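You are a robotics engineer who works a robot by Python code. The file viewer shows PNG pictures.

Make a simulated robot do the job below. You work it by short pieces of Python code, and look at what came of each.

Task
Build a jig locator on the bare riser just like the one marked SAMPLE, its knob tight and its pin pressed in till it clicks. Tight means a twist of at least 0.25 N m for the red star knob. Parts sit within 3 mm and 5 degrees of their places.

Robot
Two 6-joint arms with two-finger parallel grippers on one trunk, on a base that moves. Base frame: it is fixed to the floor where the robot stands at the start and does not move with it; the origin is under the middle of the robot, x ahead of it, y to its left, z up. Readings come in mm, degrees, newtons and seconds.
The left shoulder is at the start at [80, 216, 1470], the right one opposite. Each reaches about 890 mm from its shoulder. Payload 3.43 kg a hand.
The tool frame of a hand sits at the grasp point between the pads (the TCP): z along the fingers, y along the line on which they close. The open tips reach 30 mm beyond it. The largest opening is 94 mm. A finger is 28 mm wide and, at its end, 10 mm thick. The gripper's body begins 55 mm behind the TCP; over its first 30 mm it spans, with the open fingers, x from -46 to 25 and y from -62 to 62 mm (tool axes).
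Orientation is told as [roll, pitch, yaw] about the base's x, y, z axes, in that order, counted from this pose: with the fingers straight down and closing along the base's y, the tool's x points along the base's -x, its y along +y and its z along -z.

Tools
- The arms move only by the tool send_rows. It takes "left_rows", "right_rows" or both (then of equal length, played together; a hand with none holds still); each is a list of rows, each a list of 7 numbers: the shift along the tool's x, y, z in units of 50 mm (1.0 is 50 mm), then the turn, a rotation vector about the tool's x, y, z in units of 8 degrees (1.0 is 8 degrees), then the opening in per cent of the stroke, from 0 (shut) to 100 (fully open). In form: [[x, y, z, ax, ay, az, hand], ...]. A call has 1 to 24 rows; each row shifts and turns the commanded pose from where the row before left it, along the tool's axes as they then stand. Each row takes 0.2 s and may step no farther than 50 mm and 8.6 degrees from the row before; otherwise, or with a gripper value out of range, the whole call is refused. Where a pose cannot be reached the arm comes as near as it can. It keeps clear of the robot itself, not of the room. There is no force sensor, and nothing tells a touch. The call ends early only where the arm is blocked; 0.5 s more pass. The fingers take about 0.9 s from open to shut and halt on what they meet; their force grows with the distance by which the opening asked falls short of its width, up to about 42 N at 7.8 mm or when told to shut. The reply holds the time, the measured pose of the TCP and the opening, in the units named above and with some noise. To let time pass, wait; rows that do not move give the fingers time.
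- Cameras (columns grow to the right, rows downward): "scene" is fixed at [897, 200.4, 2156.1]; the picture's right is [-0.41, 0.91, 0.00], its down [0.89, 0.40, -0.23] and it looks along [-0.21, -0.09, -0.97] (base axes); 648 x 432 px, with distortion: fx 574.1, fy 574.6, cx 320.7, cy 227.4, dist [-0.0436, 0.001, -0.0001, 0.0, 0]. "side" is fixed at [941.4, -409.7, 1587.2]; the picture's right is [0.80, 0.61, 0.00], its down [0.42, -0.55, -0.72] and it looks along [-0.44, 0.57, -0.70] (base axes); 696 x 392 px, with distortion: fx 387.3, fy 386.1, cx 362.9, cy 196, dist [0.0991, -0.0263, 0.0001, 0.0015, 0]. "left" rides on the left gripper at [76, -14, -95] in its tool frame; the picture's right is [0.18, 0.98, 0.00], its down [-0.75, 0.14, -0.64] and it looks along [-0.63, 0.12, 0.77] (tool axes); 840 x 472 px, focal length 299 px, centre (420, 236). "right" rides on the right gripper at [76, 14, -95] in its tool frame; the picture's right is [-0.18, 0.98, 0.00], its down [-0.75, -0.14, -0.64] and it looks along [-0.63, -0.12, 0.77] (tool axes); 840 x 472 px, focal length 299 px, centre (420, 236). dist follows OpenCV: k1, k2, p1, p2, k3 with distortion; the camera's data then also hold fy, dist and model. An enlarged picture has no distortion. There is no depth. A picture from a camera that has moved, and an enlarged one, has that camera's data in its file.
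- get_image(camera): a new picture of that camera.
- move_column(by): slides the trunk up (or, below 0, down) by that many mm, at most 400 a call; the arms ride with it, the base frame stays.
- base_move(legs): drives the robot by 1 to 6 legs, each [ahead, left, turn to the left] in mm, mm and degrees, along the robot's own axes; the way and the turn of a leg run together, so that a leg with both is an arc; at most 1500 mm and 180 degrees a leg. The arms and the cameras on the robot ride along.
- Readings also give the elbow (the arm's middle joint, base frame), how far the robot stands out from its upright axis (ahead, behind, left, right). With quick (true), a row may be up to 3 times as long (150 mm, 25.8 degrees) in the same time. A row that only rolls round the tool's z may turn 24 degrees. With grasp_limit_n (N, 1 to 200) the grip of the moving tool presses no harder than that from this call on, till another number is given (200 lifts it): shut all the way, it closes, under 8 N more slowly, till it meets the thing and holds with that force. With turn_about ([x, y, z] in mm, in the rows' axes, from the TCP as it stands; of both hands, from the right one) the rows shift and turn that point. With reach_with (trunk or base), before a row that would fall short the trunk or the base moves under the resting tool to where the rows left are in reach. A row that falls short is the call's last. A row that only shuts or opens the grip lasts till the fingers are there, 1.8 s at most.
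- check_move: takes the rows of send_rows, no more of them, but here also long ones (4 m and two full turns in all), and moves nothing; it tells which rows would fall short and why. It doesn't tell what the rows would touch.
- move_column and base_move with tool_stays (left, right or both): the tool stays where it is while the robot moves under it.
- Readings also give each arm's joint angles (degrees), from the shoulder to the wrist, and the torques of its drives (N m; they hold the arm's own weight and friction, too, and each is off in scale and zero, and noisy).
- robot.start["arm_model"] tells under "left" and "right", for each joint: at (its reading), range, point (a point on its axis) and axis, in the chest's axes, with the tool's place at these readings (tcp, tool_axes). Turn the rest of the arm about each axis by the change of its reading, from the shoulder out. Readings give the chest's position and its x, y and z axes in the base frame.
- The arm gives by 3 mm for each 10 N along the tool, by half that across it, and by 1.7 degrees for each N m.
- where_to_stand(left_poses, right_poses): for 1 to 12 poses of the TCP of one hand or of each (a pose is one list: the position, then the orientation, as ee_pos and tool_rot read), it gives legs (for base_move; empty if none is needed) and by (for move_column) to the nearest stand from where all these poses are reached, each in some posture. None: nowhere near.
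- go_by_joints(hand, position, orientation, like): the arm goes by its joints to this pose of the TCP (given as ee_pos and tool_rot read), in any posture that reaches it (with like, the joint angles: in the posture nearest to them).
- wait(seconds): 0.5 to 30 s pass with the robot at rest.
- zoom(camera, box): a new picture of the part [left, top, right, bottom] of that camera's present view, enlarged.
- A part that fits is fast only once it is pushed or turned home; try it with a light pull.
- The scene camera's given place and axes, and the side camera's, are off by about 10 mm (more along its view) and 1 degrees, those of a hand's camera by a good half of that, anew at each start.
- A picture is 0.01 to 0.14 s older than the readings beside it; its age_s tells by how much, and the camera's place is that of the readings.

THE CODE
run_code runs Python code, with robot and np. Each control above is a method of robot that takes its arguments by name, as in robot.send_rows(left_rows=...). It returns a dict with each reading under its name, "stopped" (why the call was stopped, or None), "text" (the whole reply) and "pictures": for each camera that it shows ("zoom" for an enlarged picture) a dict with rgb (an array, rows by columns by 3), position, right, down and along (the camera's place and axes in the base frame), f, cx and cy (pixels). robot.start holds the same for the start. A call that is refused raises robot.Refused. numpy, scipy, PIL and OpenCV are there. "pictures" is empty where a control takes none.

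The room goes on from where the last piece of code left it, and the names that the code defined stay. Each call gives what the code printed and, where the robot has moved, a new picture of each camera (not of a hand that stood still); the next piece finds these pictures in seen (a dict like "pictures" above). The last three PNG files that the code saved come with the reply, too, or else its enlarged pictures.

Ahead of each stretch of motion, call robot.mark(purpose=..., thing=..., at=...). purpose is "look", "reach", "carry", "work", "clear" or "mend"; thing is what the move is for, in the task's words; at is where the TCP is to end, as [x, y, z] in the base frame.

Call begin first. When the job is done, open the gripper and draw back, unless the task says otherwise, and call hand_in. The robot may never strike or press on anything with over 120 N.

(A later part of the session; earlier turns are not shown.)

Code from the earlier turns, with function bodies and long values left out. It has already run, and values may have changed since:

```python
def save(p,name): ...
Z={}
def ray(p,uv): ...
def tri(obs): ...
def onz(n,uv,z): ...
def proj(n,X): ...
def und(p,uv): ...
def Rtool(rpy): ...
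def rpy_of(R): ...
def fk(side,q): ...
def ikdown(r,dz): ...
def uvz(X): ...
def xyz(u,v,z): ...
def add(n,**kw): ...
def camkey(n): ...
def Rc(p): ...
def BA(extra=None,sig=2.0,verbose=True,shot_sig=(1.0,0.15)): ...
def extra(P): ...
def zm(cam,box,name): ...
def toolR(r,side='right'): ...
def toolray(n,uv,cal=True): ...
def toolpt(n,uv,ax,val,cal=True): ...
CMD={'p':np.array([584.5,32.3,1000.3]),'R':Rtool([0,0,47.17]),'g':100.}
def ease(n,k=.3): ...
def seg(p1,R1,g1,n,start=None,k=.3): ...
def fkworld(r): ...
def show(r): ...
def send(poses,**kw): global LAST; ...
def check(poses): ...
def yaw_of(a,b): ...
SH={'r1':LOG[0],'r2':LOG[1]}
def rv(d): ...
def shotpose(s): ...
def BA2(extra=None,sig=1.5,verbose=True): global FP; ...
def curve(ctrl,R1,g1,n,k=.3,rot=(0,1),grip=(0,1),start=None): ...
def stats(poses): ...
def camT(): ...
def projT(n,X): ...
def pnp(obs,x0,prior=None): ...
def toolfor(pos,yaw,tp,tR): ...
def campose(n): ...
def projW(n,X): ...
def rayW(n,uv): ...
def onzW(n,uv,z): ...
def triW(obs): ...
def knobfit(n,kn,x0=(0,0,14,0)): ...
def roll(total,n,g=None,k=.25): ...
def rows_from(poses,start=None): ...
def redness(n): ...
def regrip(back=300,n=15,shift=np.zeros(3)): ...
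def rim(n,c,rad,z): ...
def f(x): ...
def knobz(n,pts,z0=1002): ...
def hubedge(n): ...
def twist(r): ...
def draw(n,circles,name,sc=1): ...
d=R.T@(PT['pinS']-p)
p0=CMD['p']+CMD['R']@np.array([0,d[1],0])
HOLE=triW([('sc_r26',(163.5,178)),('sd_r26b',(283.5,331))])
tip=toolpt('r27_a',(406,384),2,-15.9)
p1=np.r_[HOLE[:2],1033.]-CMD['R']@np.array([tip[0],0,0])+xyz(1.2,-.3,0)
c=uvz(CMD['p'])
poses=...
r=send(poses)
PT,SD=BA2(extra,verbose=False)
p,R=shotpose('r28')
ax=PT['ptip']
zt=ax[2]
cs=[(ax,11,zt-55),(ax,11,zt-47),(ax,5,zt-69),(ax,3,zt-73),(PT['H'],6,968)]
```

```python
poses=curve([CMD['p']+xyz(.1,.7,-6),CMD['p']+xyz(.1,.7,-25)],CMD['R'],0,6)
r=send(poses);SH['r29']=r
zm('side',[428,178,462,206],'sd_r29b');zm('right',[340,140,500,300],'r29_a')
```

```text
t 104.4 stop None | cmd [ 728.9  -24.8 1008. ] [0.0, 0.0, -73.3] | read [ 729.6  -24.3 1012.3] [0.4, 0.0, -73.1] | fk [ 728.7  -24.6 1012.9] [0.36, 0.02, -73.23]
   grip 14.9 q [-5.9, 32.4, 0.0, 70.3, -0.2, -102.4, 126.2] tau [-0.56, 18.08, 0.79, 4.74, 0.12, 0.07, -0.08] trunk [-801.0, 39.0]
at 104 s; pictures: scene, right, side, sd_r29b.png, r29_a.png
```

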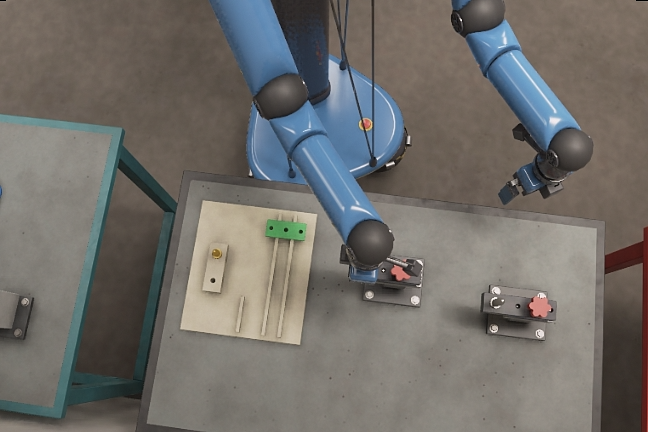

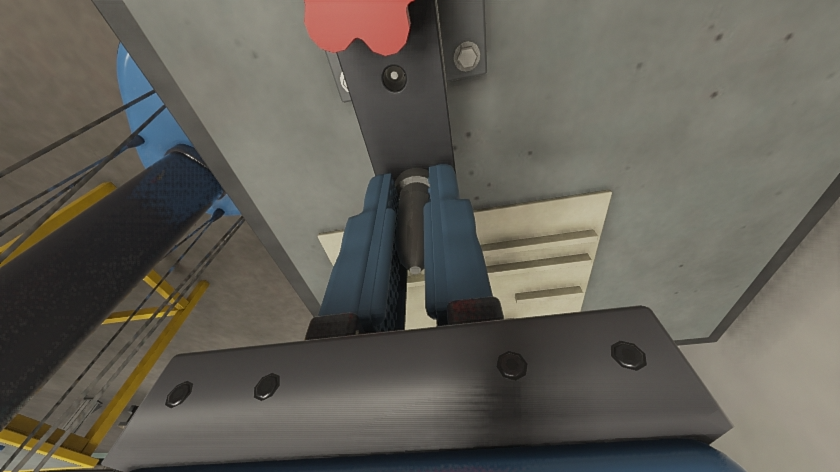

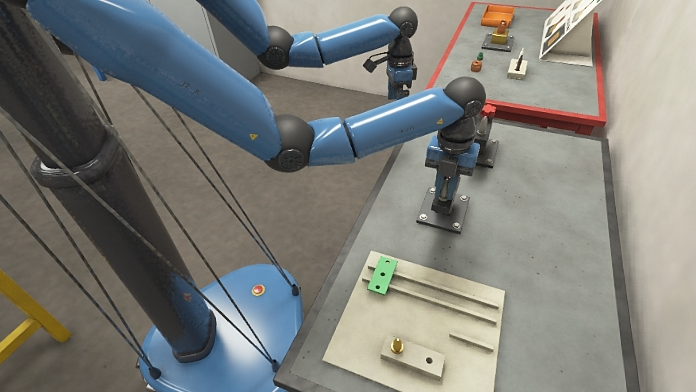

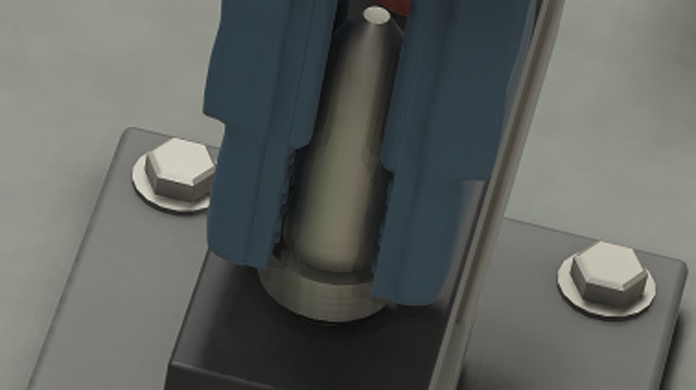

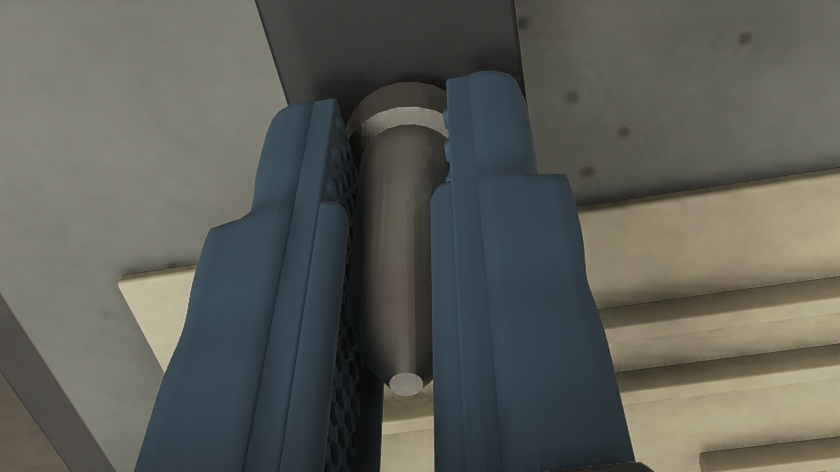

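```python
robot.mark(purpose='work',thing='steel pin',at=np.r_[CMD['p'][:2],1007].round().tolist())
p0=CMD['p']+xyz(-.3,-.2,0)
r=send([(p0+[0,0,-dz],CMD['R'],0.) for dz in(2,4,6,7.5,8)]);SH['r30']=r
zm('side',[428,178,462,206],'sd_r30b');zm('right',[340,140,500,300],'r30_a')
```

```text
t 105.4 stop None | cmd [ 728.6  -25.  1000. ] [0.0, 0.0, -73.3] | read [ 729.   -24.1 1006. ] [0.5, -0.1, -73.1] | fk [ 728.2  -23.5 1006.8] [0.4, -0.19, -73.17]
   grip 14.9 q [-6.1, 32.4, 0.0, 69.2, -0.4, -101.4, 126.3] tau [-1.12, 16.67, 0.7, 3.23, 0.56, 0.36, -0.16] trunk [-801.0, 39.0]
at 105 s; pictures: scene, right, side, sd_r30b.png, r30_a.png
```

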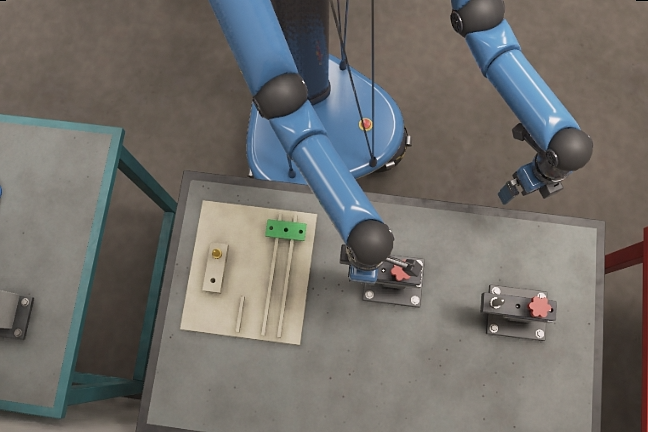

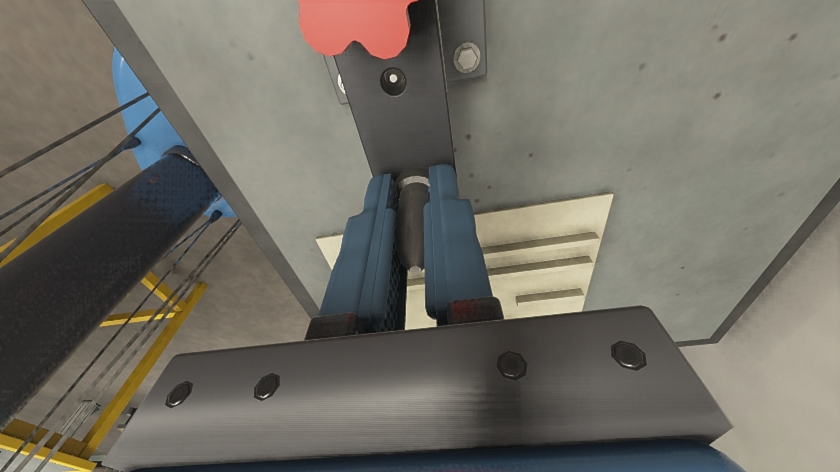

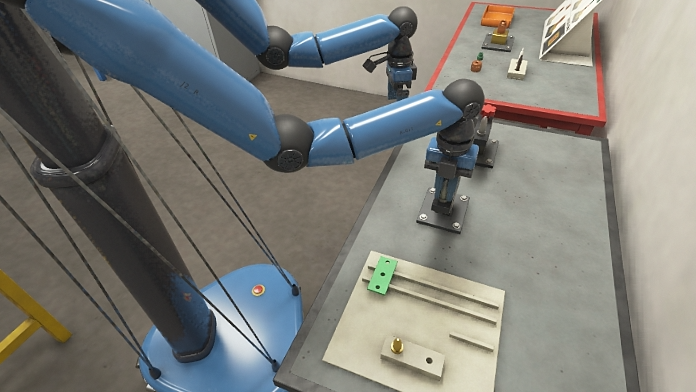

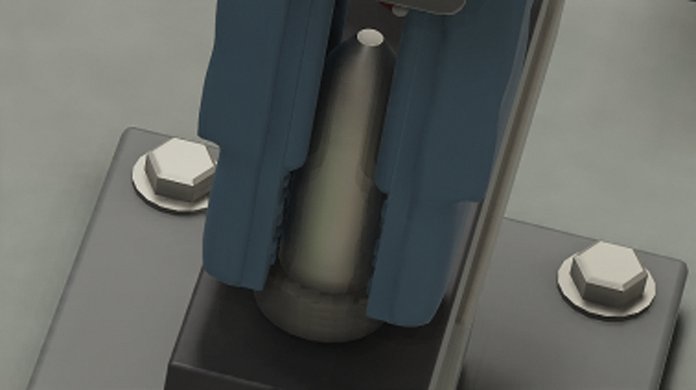

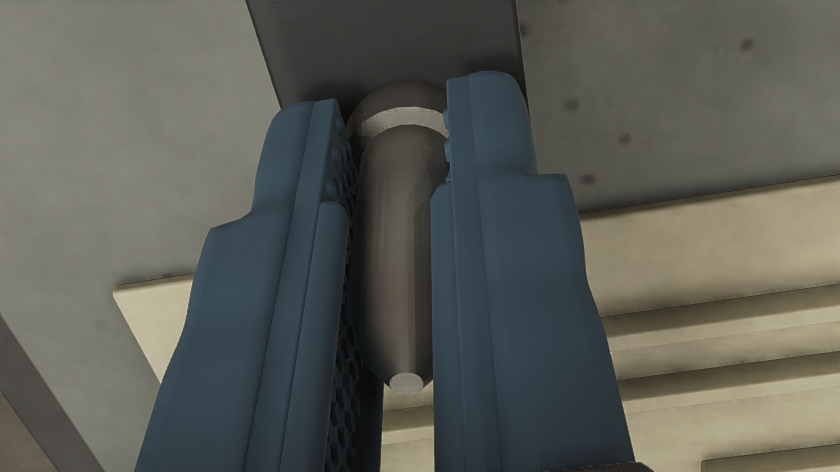

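```python
p0=CMD['p']+xyz(0,-.2,0)
r=send([(p0+[0,0,dz],CMD['R'],0.) for dz in(3,6,8,8.3)]);SH['r31']=r
zm('side',[428,178,462,206],'sd_r31b');zm('right',[340,140,500,300],'r31_a')
def blob(n,c,w=20,th=150):
    a=Z[n]['rgb'].astype(float).mean(2);y0=max(0,c[1]-w);s=a[y0:c[1]+w,c[0]-w:c[0]+w];m=(s>th)*1.;ys,xs=np.mgrid[y0:c[1]+w,c[0]-w:c[0]+w];return (m*xs).sum()/m.sum(),(m*ys).sum()/m.sum()
print(blob('sd_r29b',(376,16)),blob('sd_r30b',(370,37)),blob('sd_r31b',(370,35)))
```

```text
t 106.5 stop None | cmd [ 728.6  -25.2 1008.3] [0.0, 0.0, -73.3] | read [ 729.2  -24.1 1006. ] [0.3, -0.1, -73.2] | fk [ 727.   -24.7 1008.4] [0.28, -0.04, -73.23]
   grip 14.9 q [-6.0, 32.1, 0.0, 70.0, -0.2, -101.9, 126.3] tau [0.01, 24.1, 0.71, 7.12, 0.2, -0.55, -0.17] trunk [-801.0, 39.0]
(np.float64(379.7157894736842), np.float64(11.494736842105263)) (np.float64(371.5701754385965), np.float64(33.54385964912281)) (np.float64(373.65168539325845), np.float64(38.157303370786515))
at 106 s; pictures: scene, side, sd_r31b.png, r31_a.png
```

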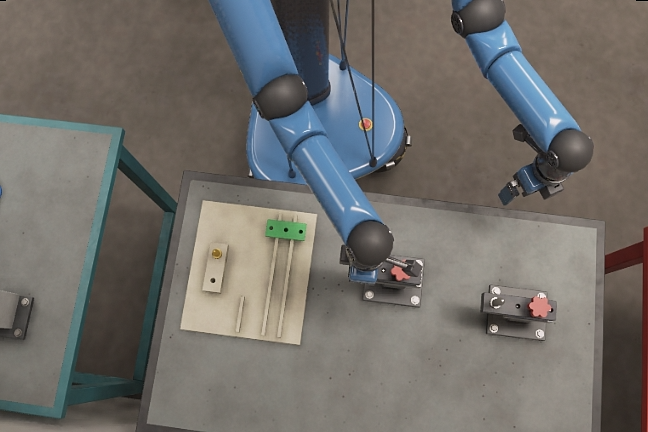

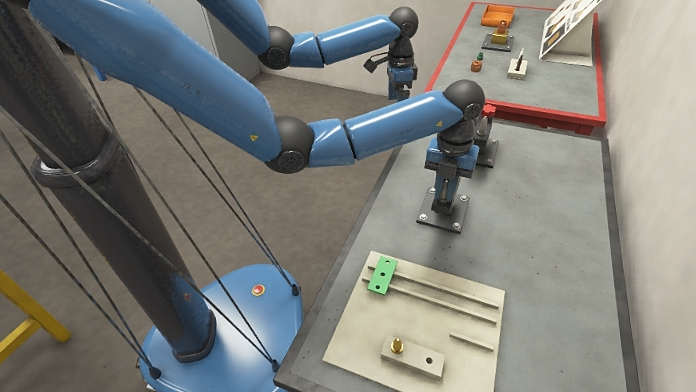

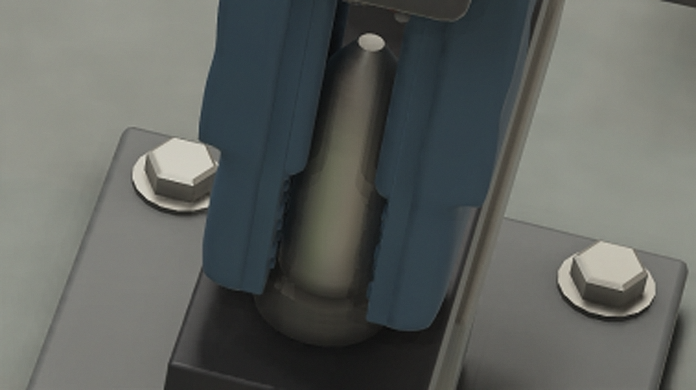

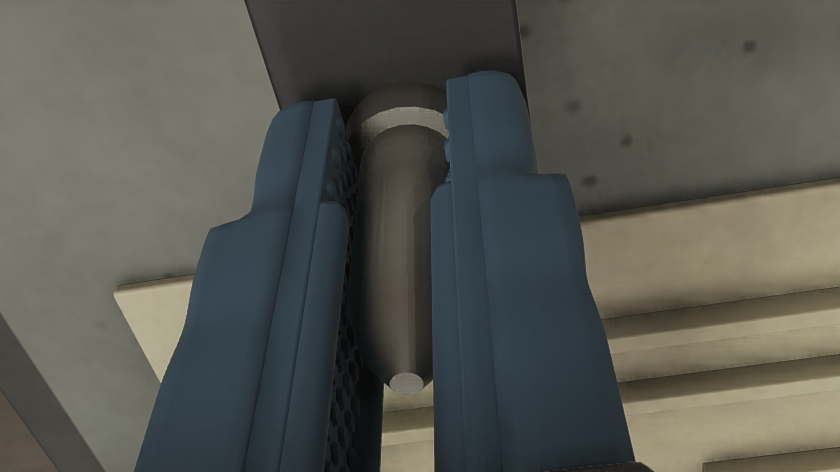

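```python
p0=CMD['p'].copy()
r=send([(p0+[0,0,dz],CMD['R'],0.) for dz in(1.2,2.2,2.2)]);SH['r32']=r
zm('side',[428,178,462,206],'sd_r32b');zm('right',[340,140,500,300],'r32_a')
print(blob('sd_r31b',(371,42),14),blob('sd_r32b',(371,40),14))
```

```text
t 107.1 stop None | cmd [ 728.6  -25.2 1010.5] [0.0, 0.0, -73.3] | read [ 729.3  -24.2 1006. ] [0.2, -0.1, -73.2] | fk [ 726.9  -24.7 1008.9] [0.28, -0.04, -73.13]
   grip 14.9 q [-6.0, 32.1, 0.0, 70.1, -0.2, -102.0, 126.2] tau [0.32, 26.5, 0.71, 9.45, 0.14, -0.7, -0.17] trunk [-801.0, 39.0]
(np.float64(373.65168539325845), np.float64(38.157303370786515)) (np.float64(373.6380952380952), np.float64(38.91428571428571))
at 107 s; pictures: scene, side, sd_r32b.png, r32_a.png
```

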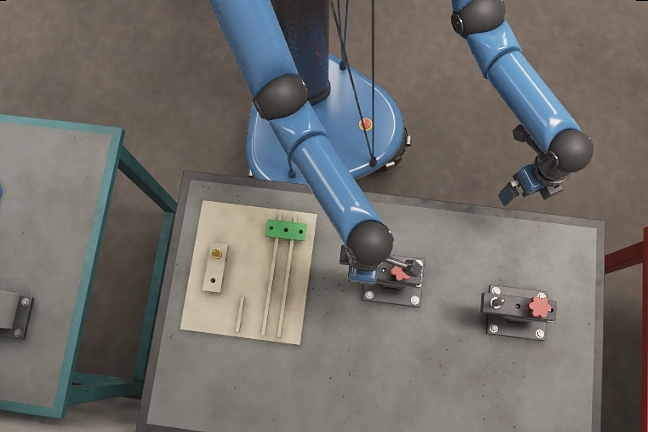

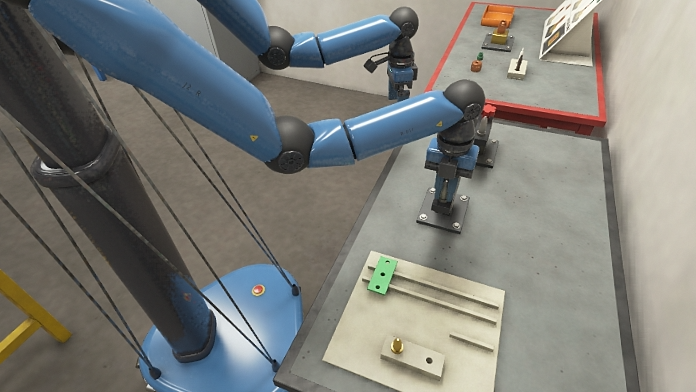

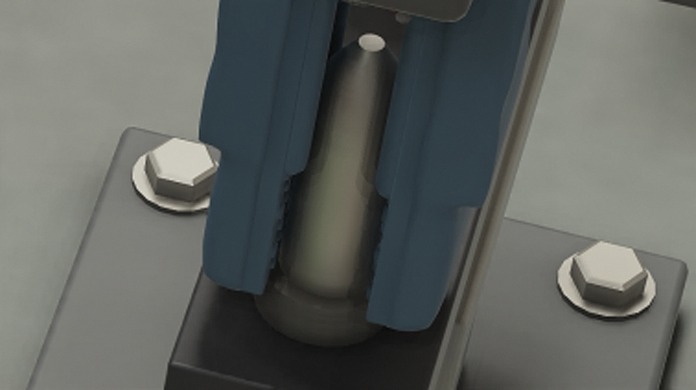

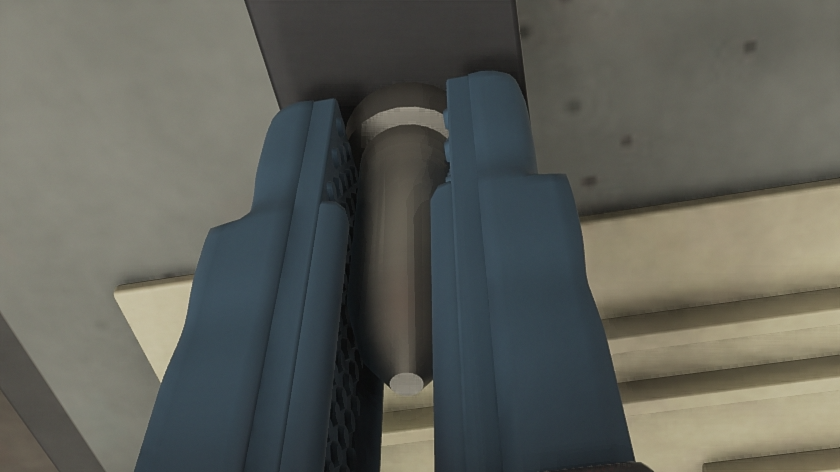

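```python
tgt=xyz(745,-170,1036)
robot.mark(purpose='clear',thing='steel pin',at=tgt.round().tolist())
poses=[(CMD['p'].copy(),CMD['R'],55.)]
poses+=curve([CMD['p']+xyz(0,-3,16),CMD['p']+xyz(0,-40,27),tgt],CMD['R'],100,9,start=(CMD['p'],CMD['R'],55.),grip=(.3,1))
stats(poses);check(poses)
r=send(poses);SH['r33']=r
zm('scene',[335,240,435,307],'sc_end')
zm('scene',[468,272,568,339],'sc_end_s')
zm('side',[405,95,515,240],'sd_end')
```

```text
max step 22.00503302032171 max turn 0.0 [[729, -25, 1010], [729, -28, 1016], [729, -41, 1024], [731, -62, 1030], [733, -83, 1033], [736, -105, 1035], [739, -127, 1036], [742, -149, 1036], [744, -163, 1036], [745, -170, 1036]]
every row is in reach
t 109.9 stop None | cmd [ 745. -170. 1036.] [0.0, 0.0, -73.3] | read [ 745.  -170.4 1035.3] [0.1, 0.1, -73.1] | fk [ 743.5 -169.1 1036.8] [0.13, 0.25, -73.11]
   grip 93.8 q [9.2, 23.9, 0.0, 88.7, 0.2, -112.4, 111.1] tau [1.13, 20.22, 0.69, 7.38, -0.09, -0.25, -0.18] trunk [-801.0, 39.0]
at 110 s; pictures: scene, right, side, sc_end.png, sc_end_s.png, sd_end.png
```

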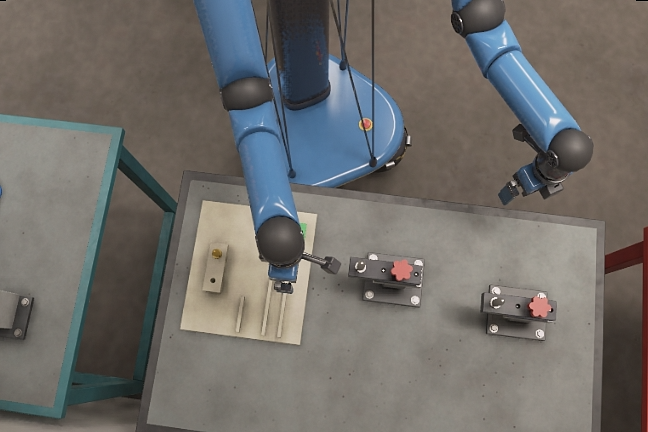

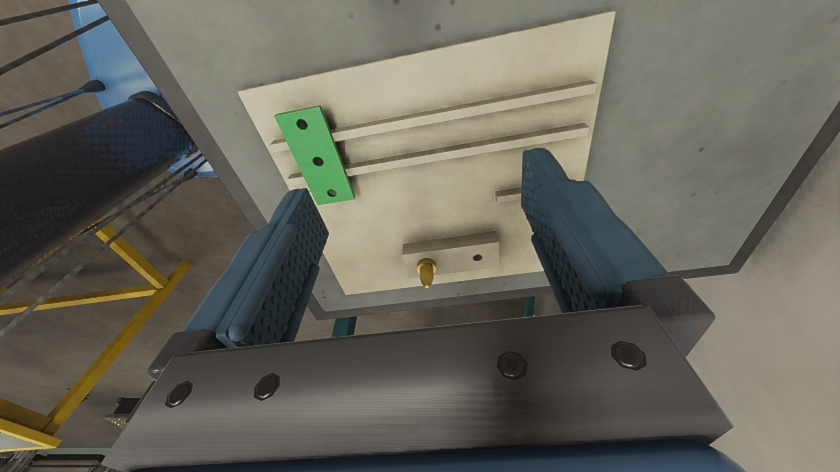

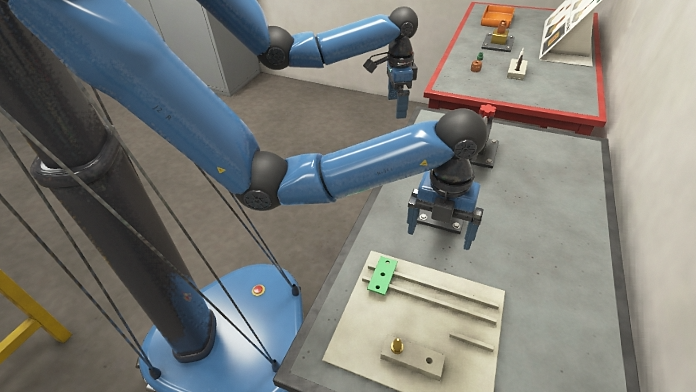

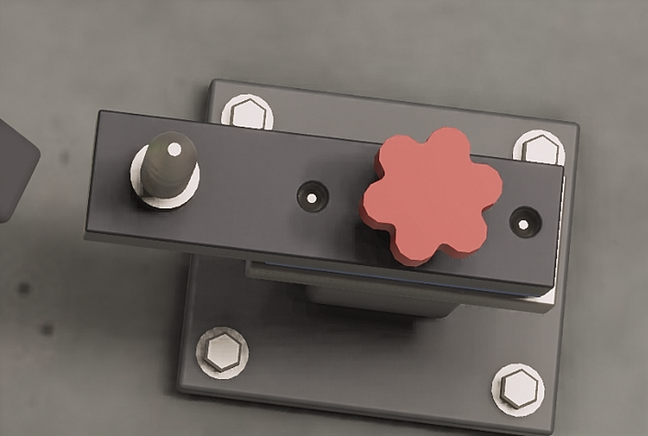

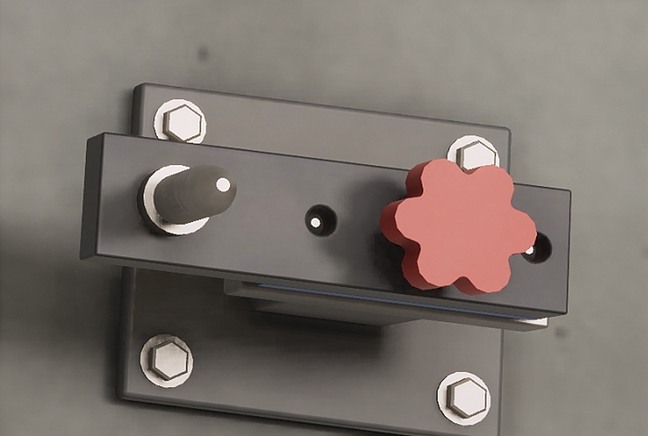

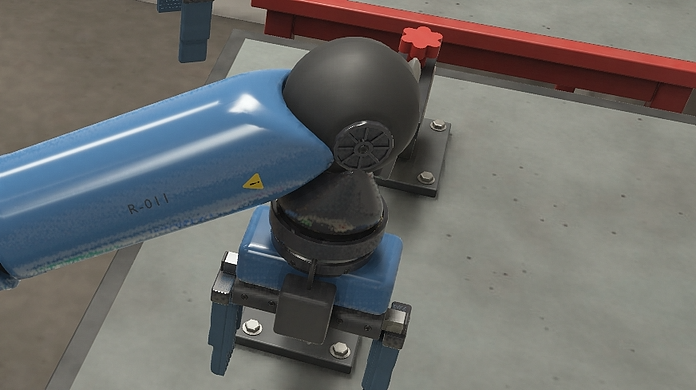

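```python
b=blob('sc_end',(174,149),10,190);print(b)
print('pin tip',uvz(triW([('sc_end',b),('sd_r32b',(372,42.5))])),'hole',uvz(PT['H']),'sample tip',uvz(PT['smp_pin']),'sample bar',uvz(PT['s00'])[2])
print('knob top',uvz(triW([('sc_end',(438,193)),('sd_r26b',(336,147))])),'stud',uvz(PT['stud']),'sample knob',uvz(PT['smp_knob']))
print('bar yaw',yaw_of('y0','y3'),'dowels',yaw_of('dowA','dowB'))
print('green',projW('sc_kit2',PT['g1']),'gold',uvz(PT['pinG']))
```

```text
(np.float64(174.03787878787878), np.float64(148.8030303030303))
pin tip [ 727.4  -25.9 1023.3] hole [727.7 -25.8 967.8] sample tip [ 769.8  253.7 1023.4] sample bar 967.2231426408086
knob top [727.8  57.9 998.6] stud [728.1  56.3 983.9] sample knob [ 770.8  335.2 1001.2]
bar yaw 106.86132428671256 dowels 106.77925886847032
green [[519.6  80.2]] gold [ 719.4 -343.4  910.5]
at 110 s; pictures: none, as the robot has not moved
```

Request:
hand_in()

```text
Handed in.
```

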